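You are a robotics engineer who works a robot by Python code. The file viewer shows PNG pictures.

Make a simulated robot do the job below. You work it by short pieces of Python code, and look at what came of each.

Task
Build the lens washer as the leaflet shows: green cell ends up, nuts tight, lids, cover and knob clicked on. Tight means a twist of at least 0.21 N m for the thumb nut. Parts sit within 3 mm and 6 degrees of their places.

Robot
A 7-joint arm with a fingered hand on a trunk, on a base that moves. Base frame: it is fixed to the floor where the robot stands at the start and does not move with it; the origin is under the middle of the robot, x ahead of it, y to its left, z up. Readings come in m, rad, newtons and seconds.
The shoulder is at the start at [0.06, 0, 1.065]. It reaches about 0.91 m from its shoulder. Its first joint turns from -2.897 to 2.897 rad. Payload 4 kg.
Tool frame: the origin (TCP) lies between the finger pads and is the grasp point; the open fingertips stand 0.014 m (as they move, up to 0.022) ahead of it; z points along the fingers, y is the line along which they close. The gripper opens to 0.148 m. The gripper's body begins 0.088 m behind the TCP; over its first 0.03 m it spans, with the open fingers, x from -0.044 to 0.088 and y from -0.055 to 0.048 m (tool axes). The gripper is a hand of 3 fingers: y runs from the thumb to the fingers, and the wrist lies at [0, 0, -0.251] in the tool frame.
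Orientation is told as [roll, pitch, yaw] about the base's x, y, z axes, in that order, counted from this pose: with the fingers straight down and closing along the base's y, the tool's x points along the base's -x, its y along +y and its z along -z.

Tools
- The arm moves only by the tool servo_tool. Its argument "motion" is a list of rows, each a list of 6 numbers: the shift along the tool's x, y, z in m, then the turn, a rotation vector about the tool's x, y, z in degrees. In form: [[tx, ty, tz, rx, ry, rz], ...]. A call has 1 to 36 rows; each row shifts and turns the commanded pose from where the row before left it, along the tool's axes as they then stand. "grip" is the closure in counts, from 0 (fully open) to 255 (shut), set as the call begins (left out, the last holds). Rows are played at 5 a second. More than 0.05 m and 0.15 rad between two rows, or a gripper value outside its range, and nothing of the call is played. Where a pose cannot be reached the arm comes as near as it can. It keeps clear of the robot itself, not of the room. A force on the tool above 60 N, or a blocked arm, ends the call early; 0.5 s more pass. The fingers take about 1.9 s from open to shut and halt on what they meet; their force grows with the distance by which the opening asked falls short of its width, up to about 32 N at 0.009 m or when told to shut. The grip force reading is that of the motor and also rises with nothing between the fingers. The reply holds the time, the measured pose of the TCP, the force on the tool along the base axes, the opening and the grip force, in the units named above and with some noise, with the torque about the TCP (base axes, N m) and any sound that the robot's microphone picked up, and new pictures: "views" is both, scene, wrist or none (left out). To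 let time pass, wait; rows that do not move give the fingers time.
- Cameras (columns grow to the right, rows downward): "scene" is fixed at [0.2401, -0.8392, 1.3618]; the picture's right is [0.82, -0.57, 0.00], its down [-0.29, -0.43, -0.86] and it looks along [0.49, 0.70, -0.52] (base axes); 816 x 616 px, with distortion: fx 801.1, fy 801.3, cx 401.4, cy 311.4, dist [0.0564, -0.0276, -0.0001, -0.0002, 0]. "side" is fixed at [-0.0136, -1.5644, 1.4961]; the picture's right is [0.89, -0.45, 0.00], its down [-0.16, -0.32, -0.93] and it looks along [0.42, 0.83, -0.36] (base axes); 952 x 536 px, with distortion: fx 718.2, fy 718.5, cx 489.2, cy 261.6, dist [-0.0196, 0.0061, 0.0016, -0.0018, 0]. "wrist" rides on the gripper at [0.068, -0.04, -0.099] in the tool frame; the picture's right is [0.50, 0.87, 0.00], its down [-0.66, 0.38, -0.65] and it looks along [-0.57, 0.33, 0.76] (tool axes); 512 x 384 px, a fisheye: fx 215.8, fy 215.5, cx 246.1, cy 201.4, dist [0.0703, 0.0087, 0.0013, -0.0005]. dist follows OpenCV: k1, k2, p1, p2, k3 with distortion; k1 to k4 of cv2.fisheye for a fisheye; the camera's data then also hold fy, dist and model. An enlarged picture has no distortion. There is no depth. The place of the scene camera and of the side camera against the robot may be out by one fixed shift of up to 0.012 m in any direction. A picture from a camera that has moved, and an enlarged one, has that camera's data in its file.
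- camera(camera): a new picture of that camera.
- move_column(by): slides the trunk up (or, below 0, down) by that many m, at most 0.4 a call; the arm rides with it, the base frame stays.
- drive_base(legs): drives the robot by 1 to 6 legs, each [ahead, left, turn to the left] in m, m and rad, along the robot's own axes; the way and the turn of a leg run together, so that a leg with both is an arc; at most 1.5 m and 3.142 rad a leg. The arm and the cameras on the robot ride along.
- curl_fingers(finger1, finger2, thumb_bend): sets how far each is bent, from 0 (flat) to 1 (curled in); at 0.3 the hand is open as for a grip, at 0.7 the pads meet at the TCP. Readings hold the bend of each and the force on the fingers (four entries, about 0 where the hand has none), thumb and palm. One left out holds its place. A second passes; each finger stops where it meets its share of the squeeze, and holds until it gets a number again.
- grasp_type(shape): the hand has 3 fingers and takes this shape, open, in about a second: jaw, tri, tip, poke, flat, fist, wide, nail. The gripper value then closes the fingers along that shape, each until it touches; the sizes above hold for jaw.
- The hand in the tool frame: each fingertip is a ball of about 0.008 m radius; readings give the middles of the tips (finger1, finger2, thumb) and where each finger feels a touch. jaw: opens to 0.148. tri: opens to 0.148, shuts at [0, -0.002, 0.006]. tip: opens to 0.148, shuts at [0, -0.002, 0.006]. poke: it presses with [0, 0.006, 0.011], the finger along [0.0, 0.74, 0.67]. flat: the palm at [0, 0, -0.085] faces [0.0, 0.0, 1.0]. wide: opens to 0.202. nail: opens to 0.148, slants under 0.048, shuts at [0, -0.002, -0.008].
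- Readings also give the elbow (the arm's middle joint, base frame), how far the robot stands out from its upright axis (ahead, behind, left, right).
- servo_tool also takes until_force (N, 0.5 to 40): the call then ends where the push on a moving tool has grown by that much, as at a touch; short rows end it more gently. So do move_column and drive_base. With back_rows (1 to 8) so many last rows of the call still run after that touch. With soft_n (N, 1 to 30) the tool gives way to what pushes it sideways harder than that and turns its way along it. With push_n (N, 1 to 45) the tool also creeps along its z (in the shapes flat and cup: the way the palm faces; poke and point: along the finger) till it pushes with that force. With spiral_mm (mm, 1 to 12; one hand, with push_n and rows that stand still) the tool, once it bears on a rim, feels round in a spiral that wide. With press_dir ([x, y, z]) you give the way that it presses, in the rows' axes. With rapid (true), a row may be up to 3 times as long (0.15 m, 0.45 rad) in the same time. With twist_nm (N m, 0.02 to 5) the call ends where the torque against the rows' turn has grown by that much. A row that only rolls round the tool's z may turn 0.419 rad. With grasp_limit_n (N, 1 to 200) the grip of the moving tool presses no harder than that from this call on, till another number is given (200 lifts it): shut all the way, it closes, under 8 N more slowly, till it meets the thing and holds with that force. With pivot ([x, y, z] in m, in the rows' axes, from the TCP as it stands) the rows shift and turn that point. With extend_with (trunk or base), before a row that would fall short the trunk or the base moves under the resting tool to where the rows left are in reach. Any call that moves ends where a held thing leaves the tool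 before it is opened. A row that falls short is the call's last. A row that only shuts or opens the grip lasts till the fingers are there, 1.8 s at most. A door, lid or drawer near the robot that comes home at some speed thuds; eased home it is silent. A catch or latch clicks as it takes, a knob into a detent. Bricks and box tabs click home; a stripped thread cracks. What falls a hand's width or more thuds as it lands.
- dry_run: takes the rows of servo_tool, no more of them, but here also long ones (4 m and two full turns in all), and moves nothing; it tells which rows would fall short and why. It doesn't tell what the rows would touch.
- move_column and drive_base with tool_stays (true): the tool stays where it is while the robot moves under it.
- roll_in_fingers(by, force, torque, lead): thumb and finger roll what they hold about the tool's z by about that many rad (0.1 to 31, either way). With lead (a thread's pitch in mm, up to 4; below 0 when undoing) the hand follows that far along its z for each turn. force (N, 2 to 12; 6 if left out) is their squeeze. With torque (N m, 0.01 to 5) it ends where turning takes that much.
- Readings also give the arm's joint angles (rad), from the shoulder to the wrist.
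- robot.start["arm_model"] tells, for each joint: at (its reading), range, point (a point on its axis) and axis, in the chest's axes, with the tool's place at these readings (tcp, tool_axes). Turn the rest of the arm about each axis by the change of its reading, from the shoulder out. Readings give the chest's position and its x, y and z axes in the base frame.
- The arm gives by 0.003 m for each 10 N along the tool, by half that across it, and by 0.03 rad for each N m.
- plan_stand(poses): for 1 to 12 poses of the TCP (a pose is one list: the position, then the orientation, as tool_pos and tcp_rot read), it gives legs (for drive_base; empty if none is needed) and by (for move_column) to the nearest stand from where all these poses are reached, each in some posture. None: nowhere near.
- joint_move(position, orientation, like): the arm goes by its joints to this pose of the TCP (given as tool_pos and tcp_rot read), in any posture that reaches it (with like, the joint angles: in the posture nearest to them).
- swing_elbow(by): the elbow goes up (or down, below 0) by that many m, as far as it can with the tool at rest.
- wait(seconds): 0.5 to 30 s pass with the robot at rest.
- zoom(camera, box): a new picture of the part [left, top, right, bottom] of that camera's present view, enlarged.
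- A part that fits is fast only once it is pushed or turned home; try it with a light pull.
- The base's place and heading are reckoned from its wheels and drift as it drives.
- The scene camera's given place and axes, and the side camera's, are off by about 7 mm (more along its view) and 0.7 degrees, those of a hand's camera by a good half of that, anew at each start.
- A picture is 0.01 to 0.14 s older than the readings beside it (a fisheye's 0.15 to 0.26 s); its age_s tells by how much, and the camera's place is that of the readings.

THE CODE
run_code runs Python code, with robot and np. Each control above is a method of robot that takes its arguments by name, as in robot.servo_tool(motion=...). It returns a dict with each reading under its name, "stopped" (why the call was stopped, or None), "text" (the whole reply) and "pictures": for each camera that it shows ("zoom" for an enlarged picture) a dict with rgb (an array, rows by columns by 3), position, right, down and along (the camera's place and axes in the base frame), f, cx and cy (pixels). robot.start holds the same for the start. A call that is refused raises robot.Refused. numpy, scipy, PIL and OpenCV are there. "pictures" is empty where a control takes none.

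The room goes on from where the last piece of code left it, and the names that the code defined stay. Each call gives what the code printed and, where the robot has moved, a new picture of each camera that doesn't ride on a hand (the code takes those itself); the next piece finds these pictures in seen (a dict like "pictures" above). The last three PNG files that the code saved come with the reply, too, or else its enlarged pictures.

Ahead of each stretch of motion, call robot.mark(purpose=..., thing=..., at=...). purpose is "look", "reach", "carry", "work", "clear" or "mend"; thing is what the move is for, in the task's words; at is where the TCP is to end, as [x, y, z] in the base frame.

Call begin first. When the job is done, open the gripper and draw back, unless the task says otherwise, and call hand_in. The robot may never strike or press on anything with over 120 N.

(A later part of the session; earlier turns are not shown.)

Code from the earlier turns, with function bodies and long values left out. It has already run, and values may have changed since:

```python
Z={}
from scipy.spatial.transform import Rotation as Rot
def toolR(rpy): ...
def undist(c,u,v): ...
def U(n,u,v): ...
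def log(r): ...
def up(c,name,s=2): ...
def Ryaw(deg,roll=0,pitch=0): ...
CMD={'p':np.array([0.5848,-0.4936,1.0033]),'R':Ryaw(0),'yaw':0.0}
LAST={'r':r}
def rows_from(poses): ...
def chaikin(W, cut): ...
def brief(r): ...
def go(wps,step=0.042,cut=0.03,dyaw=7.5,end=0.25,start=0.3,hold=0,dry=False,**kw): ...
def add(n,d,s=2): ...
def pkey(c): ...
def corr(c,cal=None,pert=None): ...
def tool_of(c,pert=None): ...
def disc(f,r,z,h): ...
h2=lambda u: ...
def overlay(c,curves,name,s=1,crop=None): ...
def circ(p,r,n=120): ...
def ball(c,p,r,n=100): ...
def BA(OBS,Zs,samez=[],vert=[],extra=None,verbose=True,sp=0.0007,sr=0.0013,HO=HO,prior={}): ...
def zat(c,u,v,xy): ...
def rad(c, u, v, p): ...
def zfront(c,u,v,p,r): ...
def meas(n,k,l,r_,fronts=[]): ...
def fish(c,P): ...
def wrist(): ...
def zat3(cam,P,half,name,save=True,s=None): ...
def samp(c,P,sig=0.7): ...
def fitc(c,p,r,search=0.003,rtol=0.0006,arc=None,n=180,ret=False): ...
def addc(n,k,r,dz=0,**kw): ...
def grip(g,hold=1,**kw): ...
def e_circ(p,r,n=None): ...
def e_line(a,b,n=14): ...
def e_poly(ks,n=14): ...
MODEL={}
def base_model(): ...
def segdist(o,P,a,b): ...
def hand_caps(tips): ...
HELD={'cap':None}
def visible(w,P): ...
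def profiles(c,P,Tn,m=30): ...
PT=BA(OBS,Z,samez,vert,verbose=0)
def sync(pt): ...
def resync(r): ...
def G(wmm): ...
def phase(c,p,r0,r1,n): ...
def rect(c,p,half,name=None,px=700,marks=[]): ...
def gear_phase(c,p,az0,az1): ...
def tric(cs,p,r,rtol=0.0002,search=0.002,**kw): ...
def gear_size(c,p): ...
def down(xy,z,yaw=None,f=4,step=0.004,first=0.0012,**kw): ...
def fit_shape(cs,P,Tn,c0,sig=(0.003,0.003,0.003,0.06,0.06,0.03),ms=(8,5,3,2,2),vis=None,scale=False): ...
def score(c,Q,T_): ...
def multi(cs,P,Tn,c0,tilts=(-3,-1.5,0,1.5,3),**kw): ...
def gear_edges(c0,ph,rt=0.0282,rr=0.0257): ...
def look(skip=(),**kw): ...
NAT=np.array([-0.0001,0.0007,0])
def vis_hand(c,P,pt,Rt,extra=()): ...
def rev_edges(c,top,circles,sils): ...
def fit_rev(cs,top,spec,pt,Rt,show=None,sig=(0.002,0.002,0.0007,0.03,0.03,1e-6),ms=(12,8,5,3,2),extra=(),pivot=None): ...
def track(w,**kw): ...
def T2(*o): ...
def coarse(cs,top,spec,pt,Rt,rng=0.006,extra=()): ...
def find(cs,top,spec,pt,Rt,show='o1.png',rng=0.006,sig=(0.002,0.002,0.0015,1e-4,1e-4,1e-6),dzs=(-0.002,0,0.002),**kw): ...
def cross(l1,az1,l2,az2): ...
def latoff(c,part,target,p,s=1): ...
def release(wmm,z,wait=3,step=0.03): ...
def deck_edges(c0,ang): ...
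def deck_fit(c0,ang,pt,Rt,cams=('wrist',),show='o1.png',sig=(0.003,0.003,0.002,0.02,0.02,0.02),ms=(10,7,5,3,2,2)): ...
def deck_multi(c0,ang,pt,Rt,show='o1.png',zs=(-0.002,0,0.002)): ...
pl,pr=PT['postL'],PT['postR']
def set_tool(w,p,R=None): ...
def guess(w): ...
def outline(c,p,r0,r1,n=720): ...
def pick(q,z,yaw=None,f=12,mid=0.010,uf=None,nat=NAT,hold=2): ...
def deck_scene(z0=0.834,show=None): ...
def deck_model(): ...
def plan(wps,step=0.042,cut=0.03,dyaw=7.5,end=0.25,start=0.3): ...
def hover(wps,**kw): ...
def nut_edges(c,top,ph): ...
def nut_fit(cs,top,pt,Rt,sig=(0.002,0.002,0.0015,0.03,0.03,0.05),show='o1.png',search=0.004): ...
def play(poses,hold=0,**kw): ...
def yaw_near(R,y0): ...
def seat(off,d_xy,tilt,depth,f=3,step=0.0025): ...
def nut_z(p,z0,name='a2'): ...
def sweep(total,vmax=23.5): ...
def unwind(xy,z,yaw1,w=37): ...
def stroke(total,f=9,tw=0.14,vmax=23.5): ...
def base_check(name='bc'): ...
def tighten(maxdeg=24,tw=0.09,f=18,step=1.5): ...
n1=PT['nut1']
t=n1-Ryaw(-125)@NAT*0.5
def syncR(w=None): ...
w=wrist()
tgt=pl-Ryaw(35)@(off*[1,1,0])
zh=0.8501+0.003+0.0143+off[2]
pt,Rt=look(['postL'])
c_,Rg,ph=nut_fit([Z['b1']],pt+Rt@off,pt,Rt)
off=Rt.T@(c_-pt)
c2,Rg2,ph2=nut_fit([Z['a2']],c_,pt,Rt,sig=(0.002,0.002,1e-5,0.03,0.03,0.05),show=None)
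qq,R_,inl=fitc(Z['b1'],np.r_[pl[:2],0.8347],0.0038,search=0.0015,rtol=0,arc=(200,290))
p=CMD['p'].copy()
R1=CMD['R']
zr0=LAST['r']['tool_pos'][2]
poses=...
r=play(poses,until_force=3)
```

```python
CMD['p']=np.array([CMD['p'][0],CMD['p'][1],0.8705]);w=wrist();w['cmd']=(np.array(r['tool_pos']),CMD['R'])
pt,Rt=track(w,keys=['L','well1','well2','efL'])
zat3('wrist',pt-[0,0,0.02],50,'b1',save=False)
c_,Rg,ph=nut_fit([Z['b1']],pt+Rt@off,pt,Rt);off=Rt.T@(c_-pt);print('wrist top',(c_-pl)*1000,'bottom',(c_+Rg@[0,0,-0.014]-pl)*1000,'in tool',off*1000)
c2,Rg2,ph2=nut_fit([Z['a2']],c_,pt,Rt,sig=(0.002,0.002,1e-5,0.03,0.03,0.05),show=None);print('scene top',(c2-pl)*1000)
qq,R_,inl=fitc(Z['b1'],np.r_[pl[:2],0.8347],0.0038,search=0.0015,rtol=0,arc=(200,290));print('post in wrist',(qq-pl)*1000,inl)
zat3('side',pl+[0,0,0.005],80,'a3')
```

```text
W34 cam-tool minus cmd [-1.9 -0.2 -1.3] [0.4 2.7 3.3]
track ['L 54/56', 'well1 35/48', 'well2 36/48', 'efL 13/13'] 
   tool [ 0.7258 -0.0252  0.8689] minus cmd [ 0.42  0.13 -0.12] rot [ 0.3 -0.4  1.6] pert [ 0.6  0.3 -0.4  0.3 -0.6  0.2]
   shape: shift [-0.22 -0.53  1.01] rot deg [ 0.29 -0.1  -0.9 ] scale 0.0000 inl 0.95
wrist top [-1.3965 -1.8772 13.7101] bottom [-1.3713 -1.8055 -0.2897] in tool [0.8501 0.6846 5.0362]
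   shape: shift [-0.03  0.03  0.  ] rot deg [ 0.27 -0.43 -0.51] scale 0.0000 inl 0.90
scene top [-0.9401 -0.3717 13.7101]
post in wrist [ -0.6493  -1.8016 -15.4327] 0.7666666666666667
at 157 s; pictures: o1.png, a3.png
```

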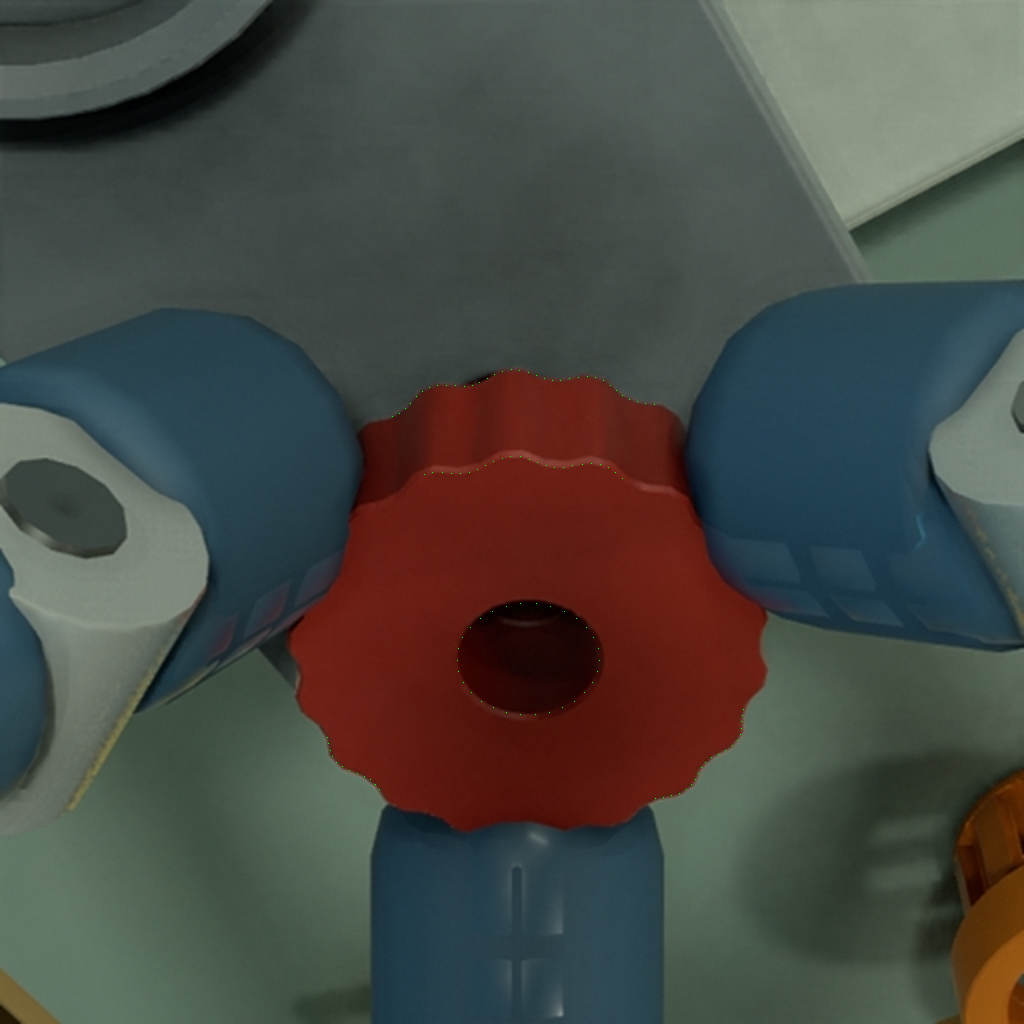

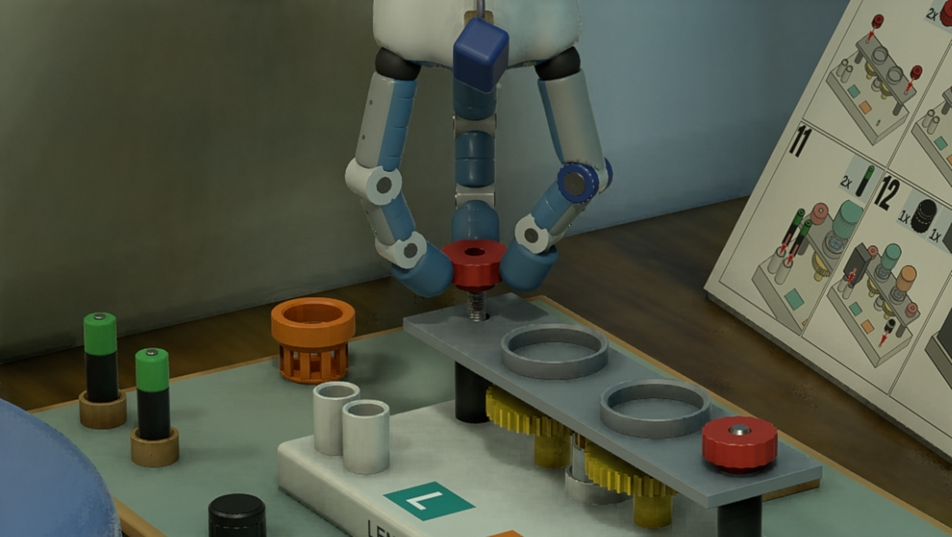

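```python
robot.mark(purpose='mend',thing='thumb nut',at=[float(pl[0]),float(pl[1]),0.860])
CMD['p']=np.array(r['tool_pos']);p=CMD['p'].copy();R1=CMD['R'];zr0=LAST['r']['tool_pos'][2];d=np.array([0.0011,0.0010,0])
poses=[(p+d*0.5+[0,0,0.0004],R1),(p+d+[0,0,0.0004],R1),(p+d,R1)]+[(p+d-[0,0,z],R1) for z in(0.0015,0.0035,0.006,0.008,0.0095,0.011)]
r=play(poses,until_force=3);print('went down',(zr0-r['tool_pos'][2])*1000)
zt=nut_z(pl,0.8545)
```

```text
t 159.5 pos [0.7282, -0.0233, 0.8574] err [ 1.7  1.  -0.6] rot [ 0.11  0.11 35.12] F [-0.7, 1.5, 0.5] T [0.01, -0.02, -0.02] w 0.0262 ff 8.3 [7.8, 7.2, 0.0, 0.0, 6.7, 0.0] stop stopped in row 9: the force on the tool changed by as much as was asked; the commanded pose now lies on the row's line, as far along as the tool got
    ['touch: [[0.0125, 0.0076, 0.0056], [-0.0118, 0.0075, 0.0052], [-0.0002, -0.0131, 0.0047]]', "joints allow a turn about the tool's z of: [5.585, -2.094]", "stopped in row 9: the force on the tool changed by as much as was asked; the commanded pose now lies on the row's line, as far along as the tool got"]
went down 11.599999999999945
   nut top z 0.8542 lateral 0.21 inl 0.53
at 160 s; pictures: scene, side, a2.png
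```

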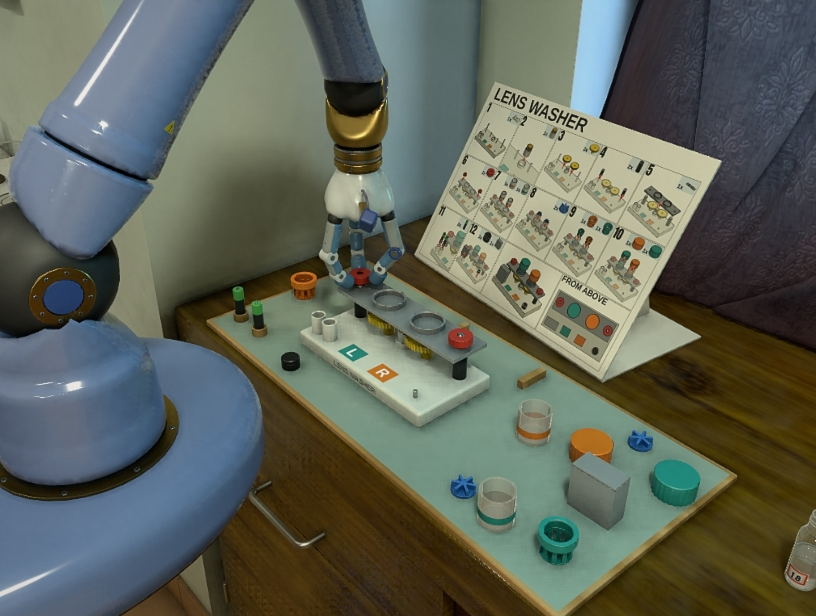

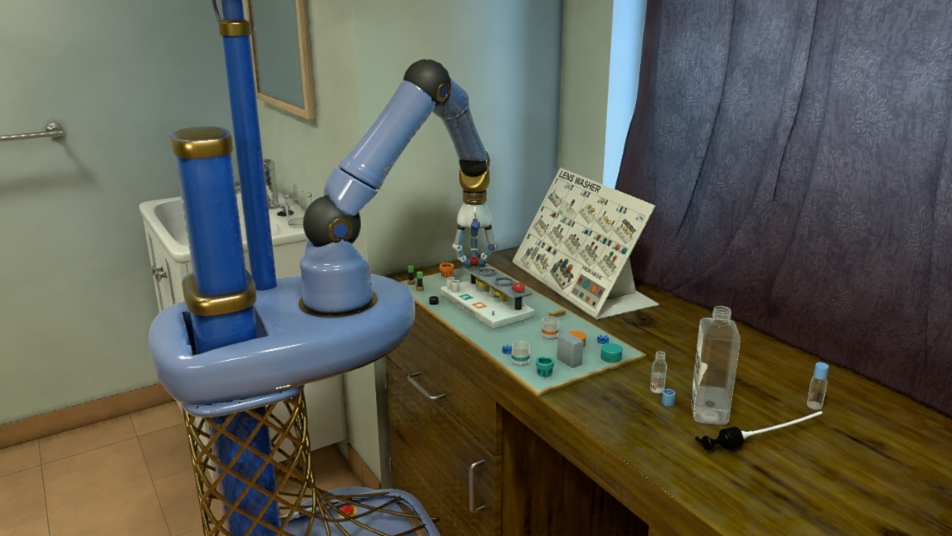

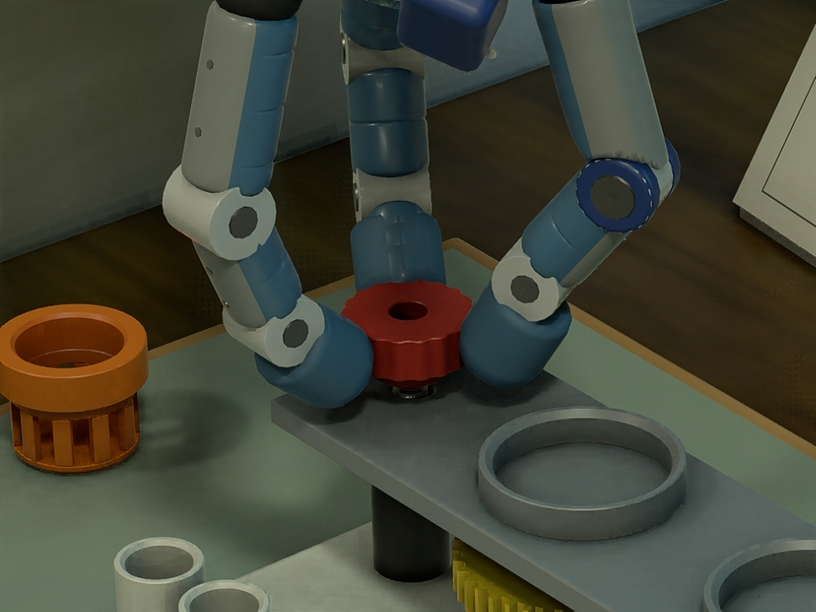

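```python
robot.mark(purpose='work',thing='thumb nut',at=[float(pl[0]),float(pl[1]),0.856])
CMD['p']=np.array([0.7278,-0.0235,0.8578]);PITCH=0.00125
y0=CMD['yaw'];p=CMD['p'].copy();A=sweep(245)
r=play([(p-[0,0,PITCH*a/360],Ryaw(y0-a)) for a in A],twist_nm=0.14)
zt=nut_z(pl,zt-0.001)
for i in range(3):
    if r['stopped']: break
    r=unwind([0.7270,-0.0230],zt+0.0090,115,w=37)
    r=stroke(325)
    zt=nut_z(pl,zt-0.001)
```

```text
t 162.5 pos [0.7253, -0.0233, 0.8583] err [-2.5  0.2  1.4] rot [ -0.06  -0.23 149.94] F [-1.3, 2.1, 0.0] T [0.06, -0.03, 0.02] w 0.0259 ff 10.8 [8.1, 7.9, 0.0, 0.0, 8.9, 0.0] stop None
    ['touch: [[0.0133, 0.0074, 0.0049], [-0.0134, 0.0071, 0.005], [-0.0006, -0.0146, 0.006]]', "joints allow a turn about the tool's z of: [1.396, -6.283]"]
   nut top z 0.8532 lateral 0.15 inl 0.57
t 167.4 pos [0.7278, -0.0237, 0.8632] err [ 0.8 -0.7  1. ] rot [  0.11  -0.06 115.05] F [-0.3, 0.1, 0.1] T [-0.02, 0.04, 0.01] w 0.0354 ff 0.1 [0.0, 0.0, 0.0, 0.0, 0.0, 0.1] stop None
    ["joints allow a turn about the tool's z of: [6.283, -0.698]"]
t 172.1 pos [0.7276, -0.0236, 0.8628] err [ 0.6 -0.6  1.7] rot [  0.11  -0.23 150.06] F [1.4, 1.8, 3.0] T [0.01, -0.02, 0.07] w 0.0245 ff 8.9 [7.1, 7.2, 0.0, 0.0, 8.4, 0.0] stop None
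    ['touch: [[0.0123, 0.0077, 0.0067], [-0.0122, 0.0063, 0.0077], [0.0004, -0.0136, 0.0072]]', "joints allow a turn about the tool's z of: [1.396, -6.283]"]
   nut top z 0.8520 lateral 0.14 inl 0.54
t 176.8 pos [0.728, -0.0234, 0.8609] err [ 1.  -0.4 -0.1] rot [  0.17   0.06 115.05] F [-0.7, -0.9, 0.0] T [0.01, -0.04, 0.0] w 0.0347 ff 0.0 [0.0, 0.0, 0.0, 0.1, 0.0, 0.0] stop None
    ["joints allow a turn about the tool's z of: [6.283, -0.698]"]
t 181.4 pos [0.7277, -0.024, 0.8591] err [ 0.7 -1.  -0.8] rot [  0.    -0.11 150.29] F [0.6, -0.7, -0.3] T [0.04, 0.0, 0.02] w 0.0252 ff 6.4 [6.8, 7.2, 0.0, 0.0, 6.7, 0.0] stop None
    ['touch: [[0.0121, 0.0082, 0.0057], [-0.0133, 0.0063, 0.006], [0.0001, -0.0146, 0.0064]]', "joints allow a turn about the tool's z of: [1.396, -6.283]"]
   nut top z 0.8509 lateral 0.10 inl 0.57
t 186.0 pos [0.7266, -0.0238, 0.8603] err [-0.4 -0.8  0.4] rot [  0.17   0.17 115.45] F [0.2, -0.8, -0.3] T [0.0, 0.0, 0.0] w 0.0361 ff 0.0 [0.0, 0.0, 0.0, 0.0, 0.0, 0.1] stop None
    ["joints allow a turn about the tool's z of: [6.283, -0.698]"]
t 190.5 pos [0.7276, -0.0231, 0.8595] err [ 0.6 -0.1  0.7] rot [ -0.11   0.   149.89] F [0.0, -0.1, 1.7] T [-0.04, -0.01, 0.03] w 0.0247 ff 6.3 [5.7, 6.1, 0.0, 0.1, 6.5, 0.0] stop None
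    ['touch: [[0.0117, 0.0069, 0.007], [-0.0135, 0.0061, 0.0067], [0.0008, -0.0151, 0.0066]]', "joints allow a turn about the tool's z of: [1.396, -6.283]"]
   nut top z 0.8499 lateral 0.09 inl 0.59
at 190 s; pictures: scene, side, a2.png
```

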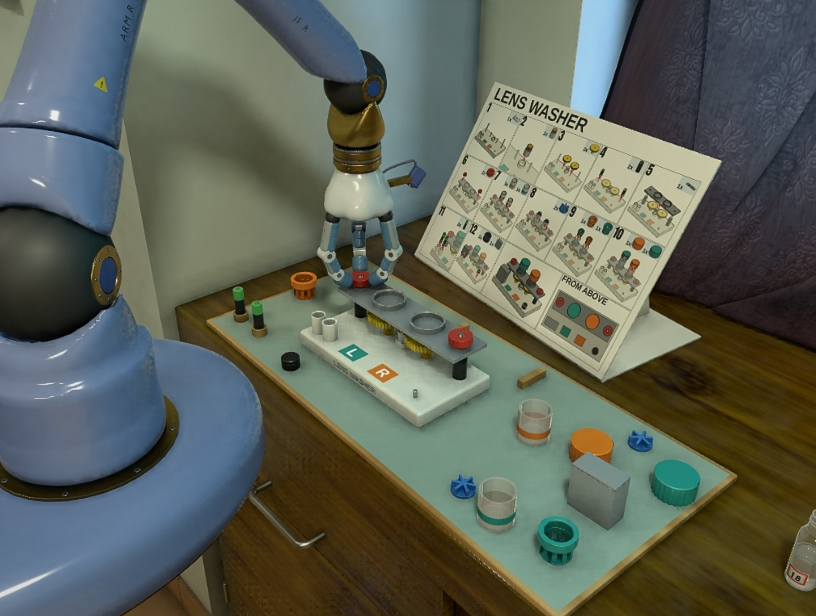

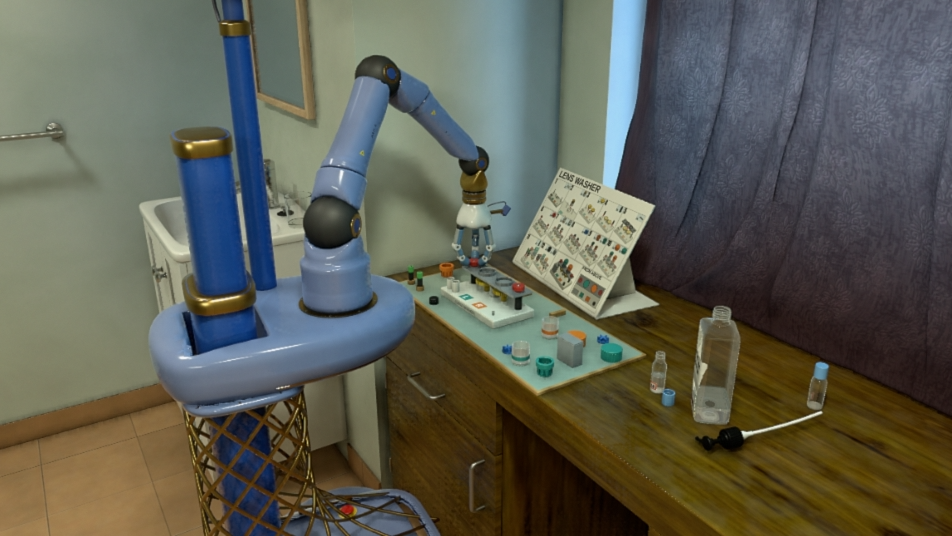

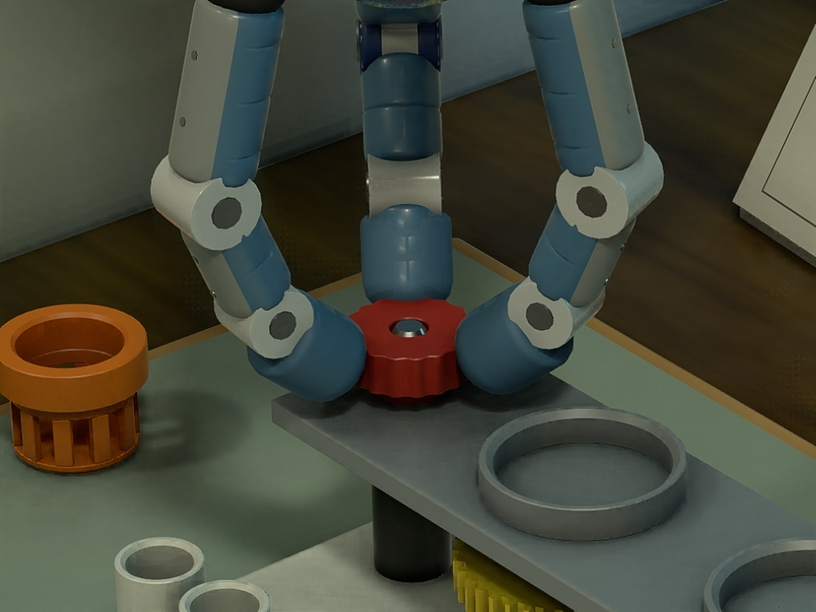

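```python
r=unwind([0.7270,-0.0228],zt+0.0078,120,w=36)
r=stroke(340,f=12,tw=0.14,vmax=15)
zt=nut_z(pl,zt-0.001);base_check()
```

```text
t 195.4 pos [0.7278, -0.0234, 0.8565] err [ 0.8 -0.6 -1.2] rot [  0.11   0.11 120.09] F [-0.4, 0.4, 0.7] T [0.02, 0.02, -0.04] w 0.0345 ff 0.0 [0.1, 0.1, 0.1, 0.0, 0.0, 0.0] stop None
    ["joints allow a turn about the tool's z of: [6.283, -0.698]"]
t 201.3 pos [0.7275, -0.0225, 0.8556] err [ 0.5  0.3 -1. ] rot [  0.06  -0.29 174.47] F [0.0, 0.4, 0.2] T [0.01, -0.02, 0.21] w 0.0236 ff 11.9 [10.0, 12.7, 0.0, 0.0, 12.6, 0.1] stop stopped in row 22: the torque grew by the amount asked; the commanded pose is now the measured one
    ['touch: [[0.0123, 0.0053, 0.005], [-0.0121, 0.0096, 0.0067], [-0.0006, -0.0146, 0.0069]]', "joints allow a turn about the tool's z of: [1.745, -5.934]", 'stopped in row 22: the torque grew by the amount asked; the commanded pose is now the measured one']
   nut top z 0.8491 lateral 0.01 inl 0.44
   shape: shift [-0.29  0.04  0.  ] rot deg [ 0.    0.   -0.11] scale 0.0000 inl 1.00
at 201 s; pictures: scene, side, a2.png
```

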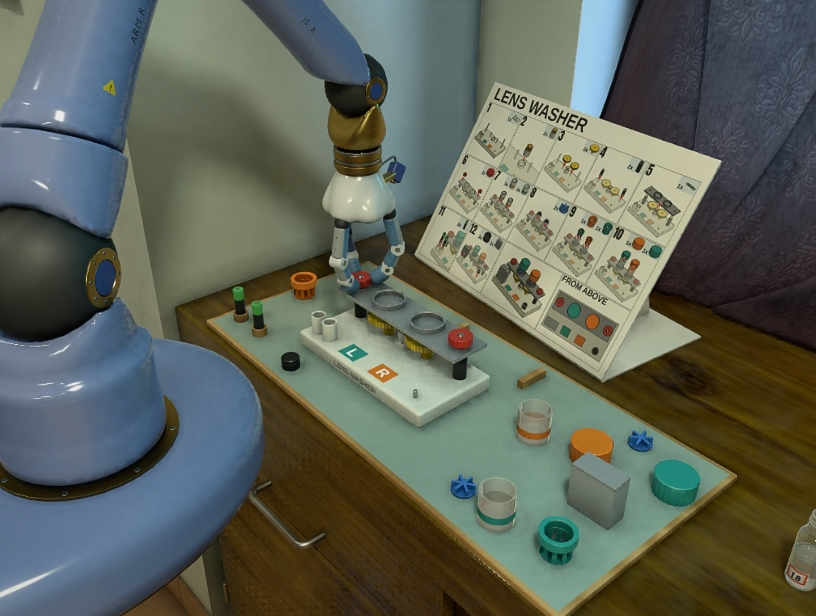

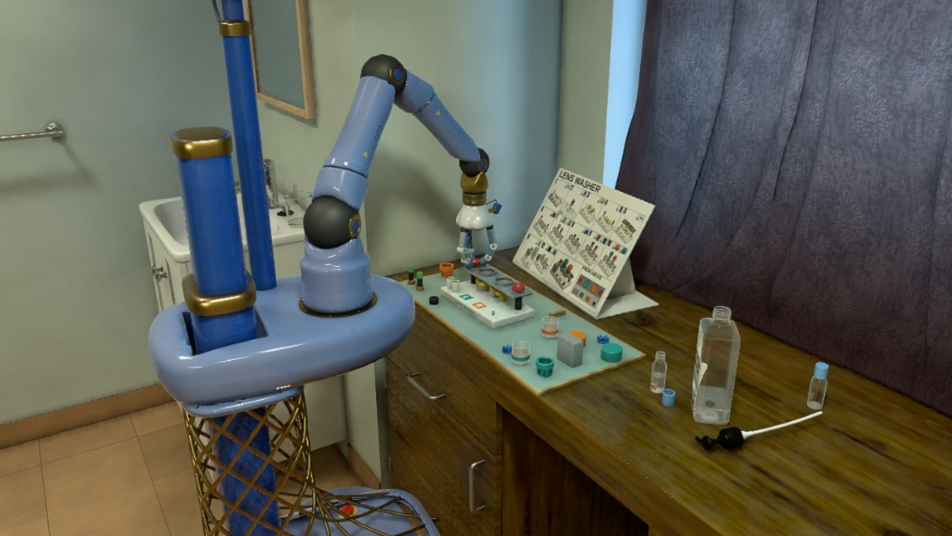

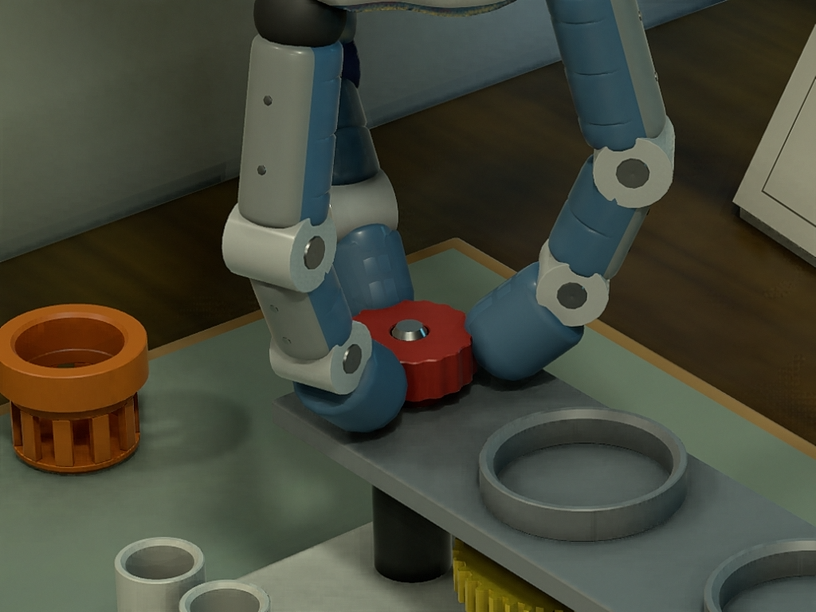

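```python
y0=CMD['yaw'];CMD['p']=np.array(r['tool_pos']);p=CMD['p'].copy()
r=robot.servo_tool(motion=rows_from([(p,Ryaw(y0-a)) for a in(1,2.2,3.4,4.6,5.8,7.0)])+[[0.]*6]*2,twist_nm=0.2,grasp_limit_n=18);log(r);LAST['r']=r;brief(r)
y=np.degrees(r['tcp_rot'][2]);y+=360*round((y0-y)/360);print('turned',y0-y);CMD.update(yaw=y,R=Ryaw(y))
base_check();zt=nut_z(pl,zt)
```

```text
t 203.3 pos [0.7274, -0.0226, 0.8554] err [-0.1 -0.1 -0.2] rot [ -0.06  -0.46 167.76] F [1.7, 2.2, 0.1] T [-0.01, 0.0, 0.32] w 0.0238 ff 17.6 [15.6, 17.5, 0.1, 0.1, 19.1, 0.0] stop None
    ['mean force: [1.15, 1.7, 0.04]', 'touch: [[0.0113, 0.0073, 0.0054], [-0.0138, 0.0074, 0.0057], [0.0, -0.0141, 0.0057]]', "joints allow a turn about the tool's z of: [1.571, -6.109]"]
turned 6.703606203030631
   shape: shift [-0.31  0.03  0.  ] rot deg [ 0.   -0.   -0.12] scale 0.0000 inl 1.00
   nut top z 0.8491 lateral 0.05 inl 0.37
at 203 s; pictures: scene, side, a2.png
```

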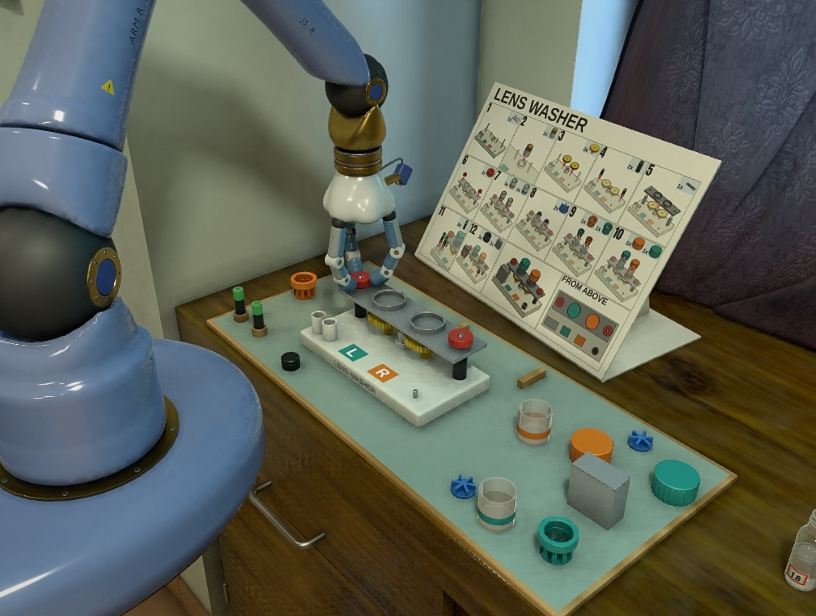

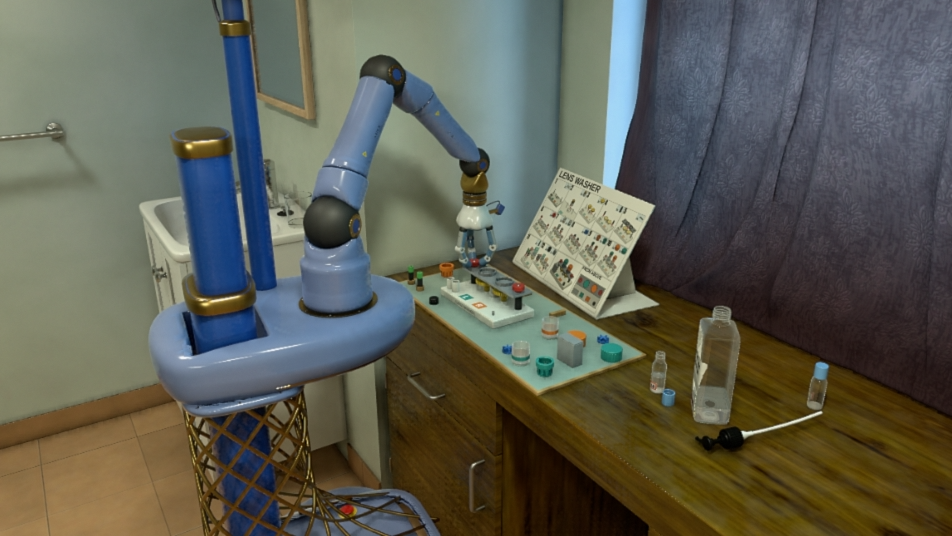

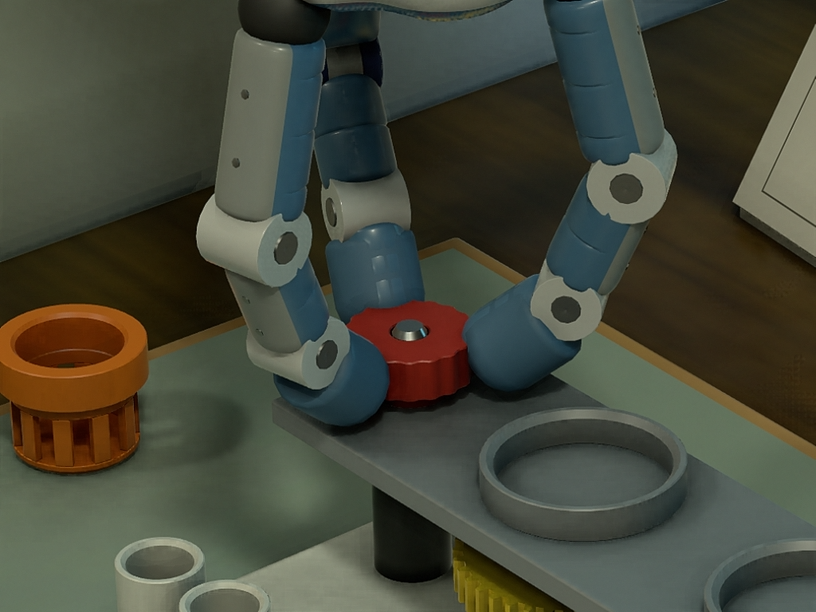

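```python
robot.mark(purpose='clear',thing='thumb nut',at=[0.7274,-0.0226,0.885])
CMD['p']=np.array([0.7272,-0.0228,0.8555]);syncR()
r=release(42,0.885,wait=1)
PT['cupT']=np.array([0.6480,-0.4061,0.8061]);ct=PT['cupT'];t=ct-Ryaw(-88)@NAT*0.5
robot.mark(purpose='reach',thing='teal cup',at=[float(t[0]),float(t[1]),0.81])
r=hover([[t[0]+0.02,t[1]+0.1,0.89,-115],[t[0],t[1],0.875,-88],[t[0],t[1],0.835,-88]],grip=G(49),cut=0.02,dyaw=8.3,start=0.5)
print(r['joint angles'])
CUP=([(0,0.019,'all'),(0,0.0168,'all'),(-0.0203,0.0191,'near'),(-0.029,0.0191,'near'),(-0.0392,0.019,'near')],[(-0.001,-0.038,0.019)])
w=wrist();pt,Rt=guess(w);zat3('wrist',ct-[0,0,0.015],60,'b1')
c_,Rg=find([Z['b1']],ct,CUP,pt,Rt,dzs=(-0.001,0.001));print('tool minus cmd',(ct-(c_-pt)-CMD['p'])*1000)
```

```text
t 205.3 pos [0.7283, -0.0234, 0.8861] err [ 1.1 -0.6  1.1] rot [ -0.06   0.11 167.19] F [-0.2, -0.5, -0.2] T [0.0, 0.01, 0.0] w 0.0418 ff 0.0 [0.0, 0.1, 0.0, 0.1, 0.0, 0.0] stop None
    ["joints allow a turn about the tool's z of: [1.571, -6.109]"]
t 209.5 pos [0.6434, -0.4062, 0.835] err [-4.2 -0.1  0. ] rot [  0.11  -0.11 -88.64] F [0.5, -0.2, -0.2] T [0.02, -0.03, -0.01] w 0.0482 ff 0.0 [0.1, 0.0, 0.1, 0.0, 0.1, 0.0] stop None
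    ["joints allow a turn about the tool's z of: [4.538, -3.491]"]
[0.382, 0.468, -0.185, 2.168, 0.169, 0.518, -0.719]
W35 cam-tool minus cmd [-5.3  0.2  0. ] [  0.1  -2.6 -10.9]
     dz -0.001 [0.23 1.37 0.11] score 0.550
     dz 0.001 [0.22 1.39 0.18] score 0.550
   shape: shift [-0.01  0.01  0.04] rot deg [-0. -0.  0.] scale 0.0000 inl 0.80
   found [ 0.6482 -0.4047  0.8063] vs start [0.23 1.38 0.15] vs tool [  5.33   1.29 -29.95]
tool minus cmd [-4.98   -1.3319  1.0504]
at 209 s; pictures: scene, side, b1.png, o1.png
```

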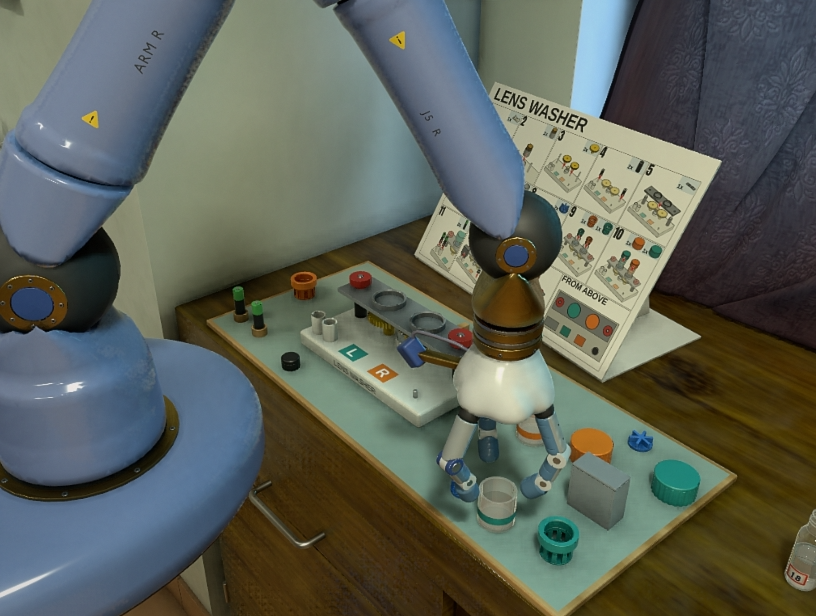

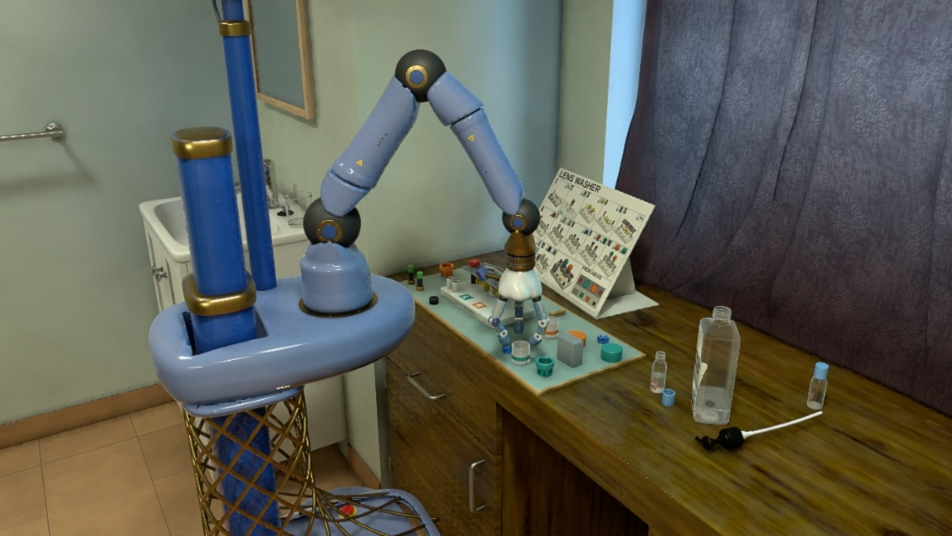

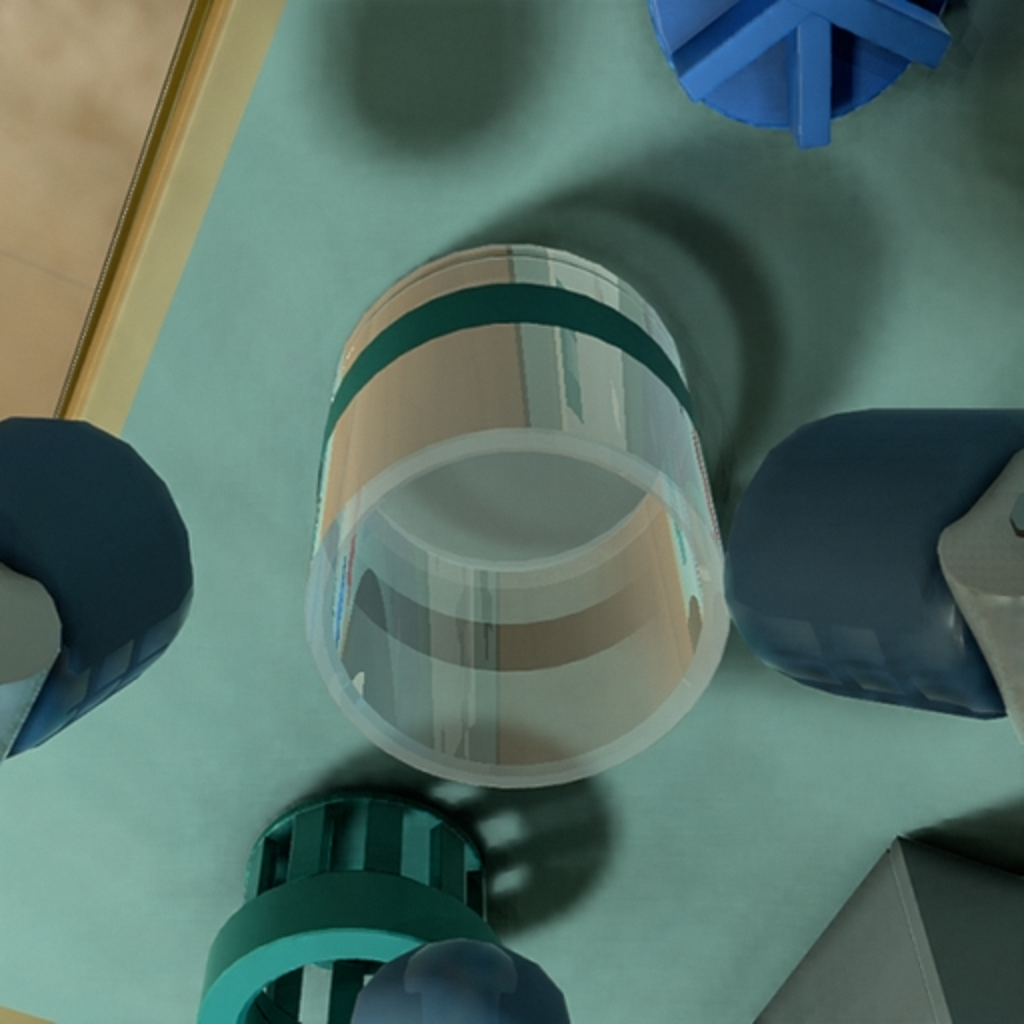

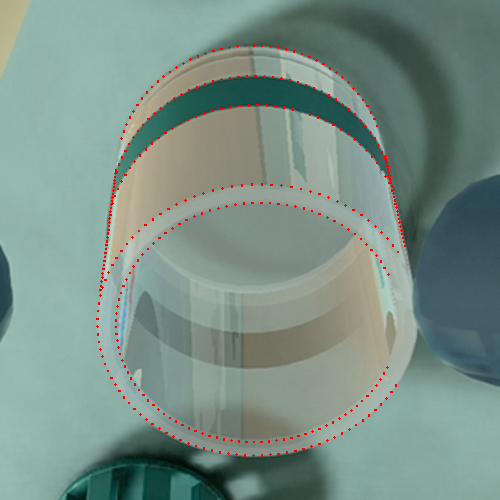

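```python
CMD['yaw']=-88.68;CMD['R']=Ryaw(-88.68,0.04,0.0)
ct=np.r_[c_[:2],0.8061];sync(ct-(c_-pt)-[0,0,0.0007])
r=pick(ct,ct[2]+0.003,yaw=-88,mid=0.009,f=9,nat=np.array([0,0.0004,0]),hold=1)
w=wrist();pt,Rt=guess(w);zat3('wrist',ct-[0,0,0.015],65,'b1',save=False)
c_,Rg=find([Z['b1']],ct,CUP,pt,Rt,dzs=(0,),rng=0.003,show=None);off=Rt.T@(c_-pt);print('in tool',off*1000)
DK,DA=deck_scene();print(DK,DA);deck_model();MODEL.pop('postL',None)
tgt=PT['rgL']-Ryaw(-88)@(off*[1,1,0])
robot.mark(purpose='carry',thing='teal cup',at=[float(tgt[0]),float(tgt[1]),0.876])
p=CMD['p'];zh=0.8416+0.004+0.0395+off[2]
r=hover([[p[0],p[1],0.915,-88],[tgt[0],tgt[1],0.915,-88],[tgt[0],tgt[1],zh,-88]],step=0.04,cut=0.04)
HELD['cap']=(np.array([0,0,0.01]),np.array([0,0,0.035]),0.022)
pt,Rt=look()
zat3('wrist',pt-[0,0,0.03],70,'b1');zat3('scene',PT['rgL']+[0,0,0.02],68,'a2')
c_,Rg=find([Z['b1']],pt+Rt@off,CUP,pt,Rt,sig=(0.002,0.002,0.0007,0.03,0.03,1e-6),dzs=(0,),rng=0.003,show=None);print('wrist top',(c_-PT['rgL'])*1000,'bottom',(c_+Rg@[0,0,-0.039]-PT['rgL'])*1000)
```

```text
t 210.8 pos [0.6503, -0.4054, 0.8092] err [ 2.5 -0.7  0.1] rot [  0.17  -0.06 -87.78] F [-0.3, -0.8, -0.4] T [-0.01, 0.0, -0.03] w 0.0482 ff 0.1 [0.0, 0.0, 0.0, 0.0, 0.1, 0.1] stop None
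    ["joints allow a turn about the tool's z of: [4.538, -3.491]"]
t 212.0 pos [0.6504, -0.4055, 0.8093] err [ 2.6 -0.8  0.2] rot [  0.17  -0.06 -87.78] F [-0.1, 0.8, 0.7] T [0.05, 0.03, -0.02] w 0.0334 ff 9.5 [6.7, 7.3, 0.0, 0.0, 6.7, 0.0] stop None
    ['mean force: [0.14, -0.24, 0.41]', 'touch: [[0.0155, 0.0103, 0.0047], [-0.0154, 0.0088, 0.0054], [-0.0003, -0.0174, 0.0057]]', "joints allow a turn about the tool's z of: [4.538, -3.491]"]
   tips r [24.  24.8 23.4] z [4.6 4.6 6.7] centre [-0.44  0.66] dia 32.1
W36 cam-tool minus cmd [ 0.5 -0.1  1. ] [ 0.2 -1.9  3.6]
     dz 0 [ 2.19 -0.2   0.99] score 0.618
   shape: shift [-0.01  0.01  0.02] rot deg [-0. -0. -0.] scale 0.0000 inl 0.80
   found [ 0.6504 -0.4049  0.8071] vs start [ 2.19 -0.19  1.01] vs tool [ 1.07  0.24 -3.77]
in tool [0.2031 1.0669 3.7751]
   shape: shift [ 0.69  0.26 -0.09] rot deg [-0.03  0.69 -0.2 ] scale -0.0000 inl 0.77
[ 0.7381 -0.1184  0.8339] 6.573541887029062
t 215.7 pos [0.7345, -0.0819, 0.8888] err [ 1.7 -0.1 -0.1] rot [  0.17  -0.06 -87.78] F [-0.6, 0.5, 0.1] T [-0.02, 0.03, 0.03] w 0.0334 ff 6.1 [5.1, 5.1, 0.0, 0.1, 5.3, 0.0] stop None
    ['touch: [[0.0155, 0.009, 0.005], [-0.0168, 0.0091, 0.0058], [0.0002, -0.0178, 0.0059]]', "joints allow a turn about the tool's z of: [3.665, -4.189]"]
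W37 cam-tool minus cmd [-0.3  0.  -0.6] [-0.7 -0.5  3.4]
track ['R 25/27', 'L 51/56', 'well1 46/48', 'well2 43/48', 'rgL 5/27', 'endL 13/16', 'efL 14/16', 'ebL 11/16', 'rgR 15/41', 'efR 4/13'] 
   tool [ 0.7335 -0.0815  0.8906] minus cmd [0.62 0.33 1.68] rot [0.  1.3 1.7] pert [ 0.7  0.2  2.2 -0.1 -1.   1.8]
     dz 0 [-0.24 -0.22  0.33] score 0.528
   shape: shift [-0.07  0.07  0.19] rot deg [ 0.12 -0.36 -0.  ] scale 0.0000 inl 0.78
   found [ 0.7342 -0.0814  0.8873] vs start [-0.31 -0.15  0.52] vs tool [ 0.75  0.09 -3.26]
wrist top [ 0.3105  0.18   45.8891] bottom [0.5539 0.2634 6.8899]
at 216 s; pictures: scene, side, b1.png, a2.png
```

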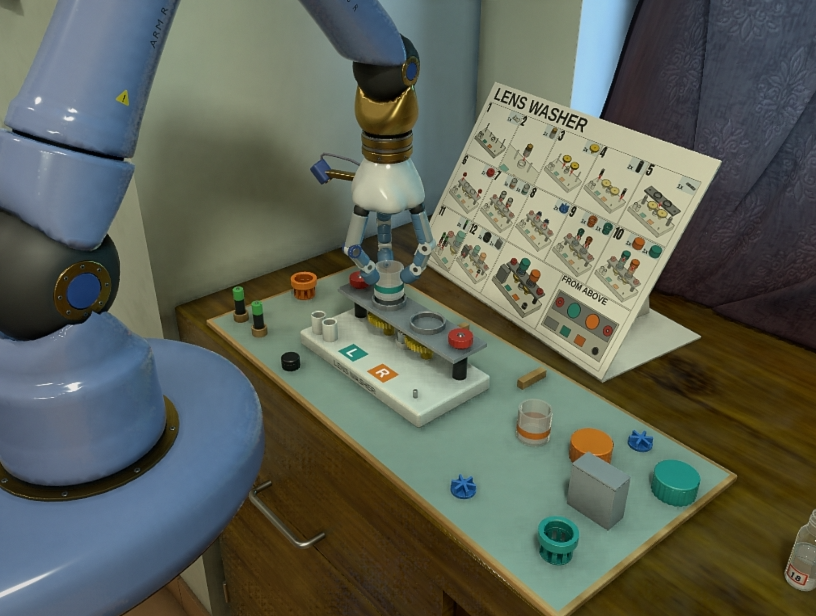

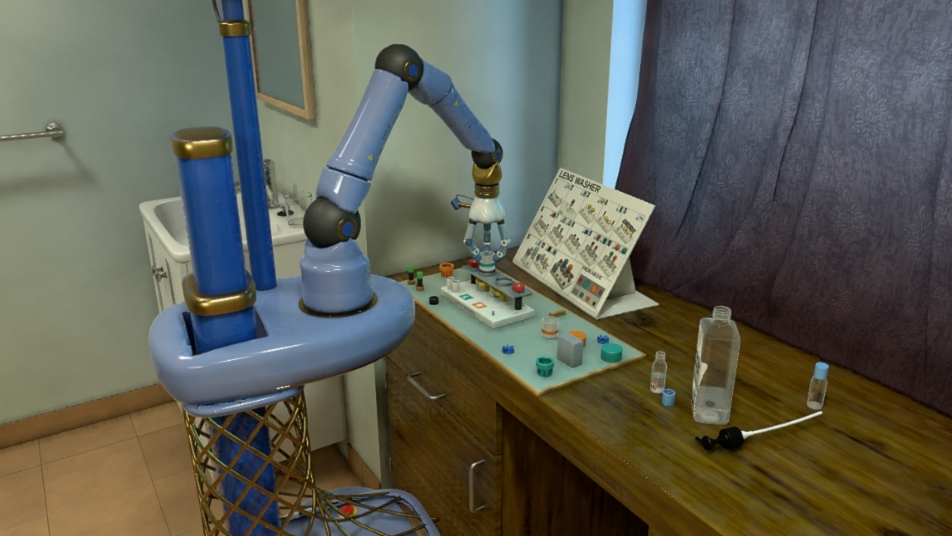

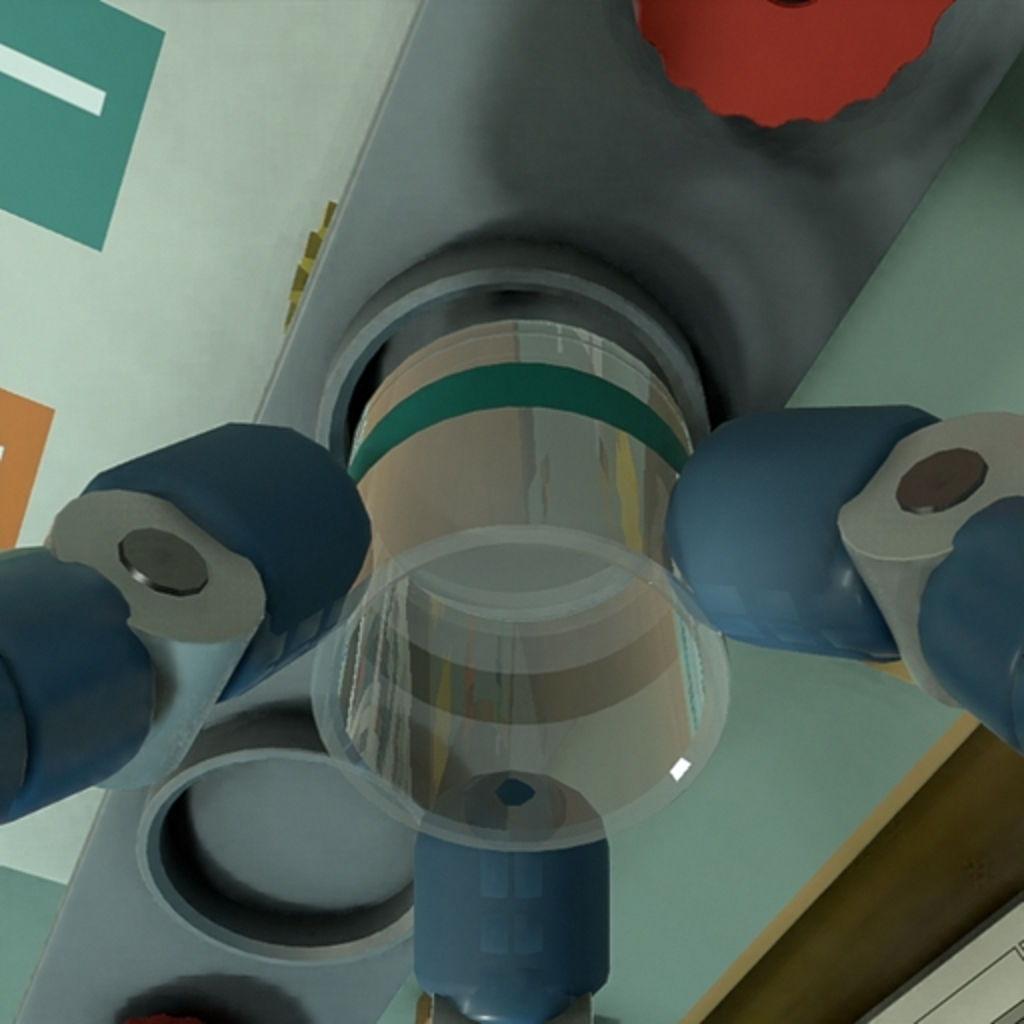

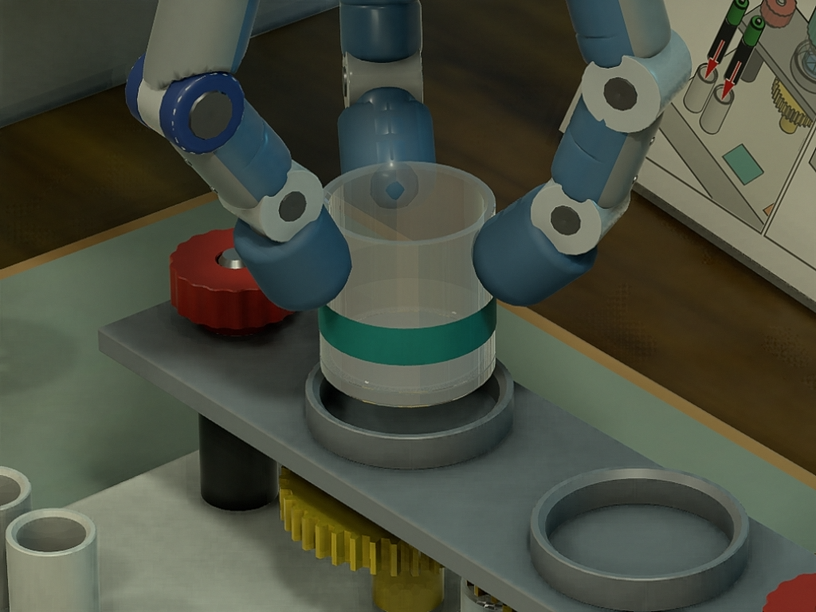

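```python
robot.mark(purpose='carry',thing='teal cup',at=[0.7327,-0.0819,0.875])
r=down([CMD['p'][0]-0.0002,CMD['p'][1]-0.0001],0.8715,f=4)
w=wrist();guess(w)
zat3('scene',np.array([0.7339,-0.0816,0.853]),60,'a');zat3('wrist',np.array([0.7339,-0.0816,0.85]),70,'b')
```

```text
t 217.5 pos [0.7328, -0.0808, 0.8759] err [0.2 1.1 4.4] rot [  0.17  -0.06 -87.78] F [-0.7, -0.5, 0.9] T [-0.04, 0.0, -0.03] w 0.0334 ff 7.2 [6.6, 6.5, 0.0, 0.0, 6.6, 0.1] stop stopped in row 6: the force on the tool changed by as much as was asked; the commanded pose now lies on the row's line, as far along as the tool got
    ['touch: [[0.0155, 0.0095, 0.0047], [-0.0163, 0.0099, 0.0059], [0.0004, -0.0176, 0.0062]]', "joints allow a turn about the tool's z of: [3.665, -4.189]", "stopped in row 6: the force on the tool changed by as much as was asked; the commanded pose now lies on the row's line, as far along as the tool got"]
W38 cam-tool minus cmd [-0.1  0.6  0.2] [-1.5 -1.5  3.6]
at 217 s; pictures: scene, side, a.png, b.png
```

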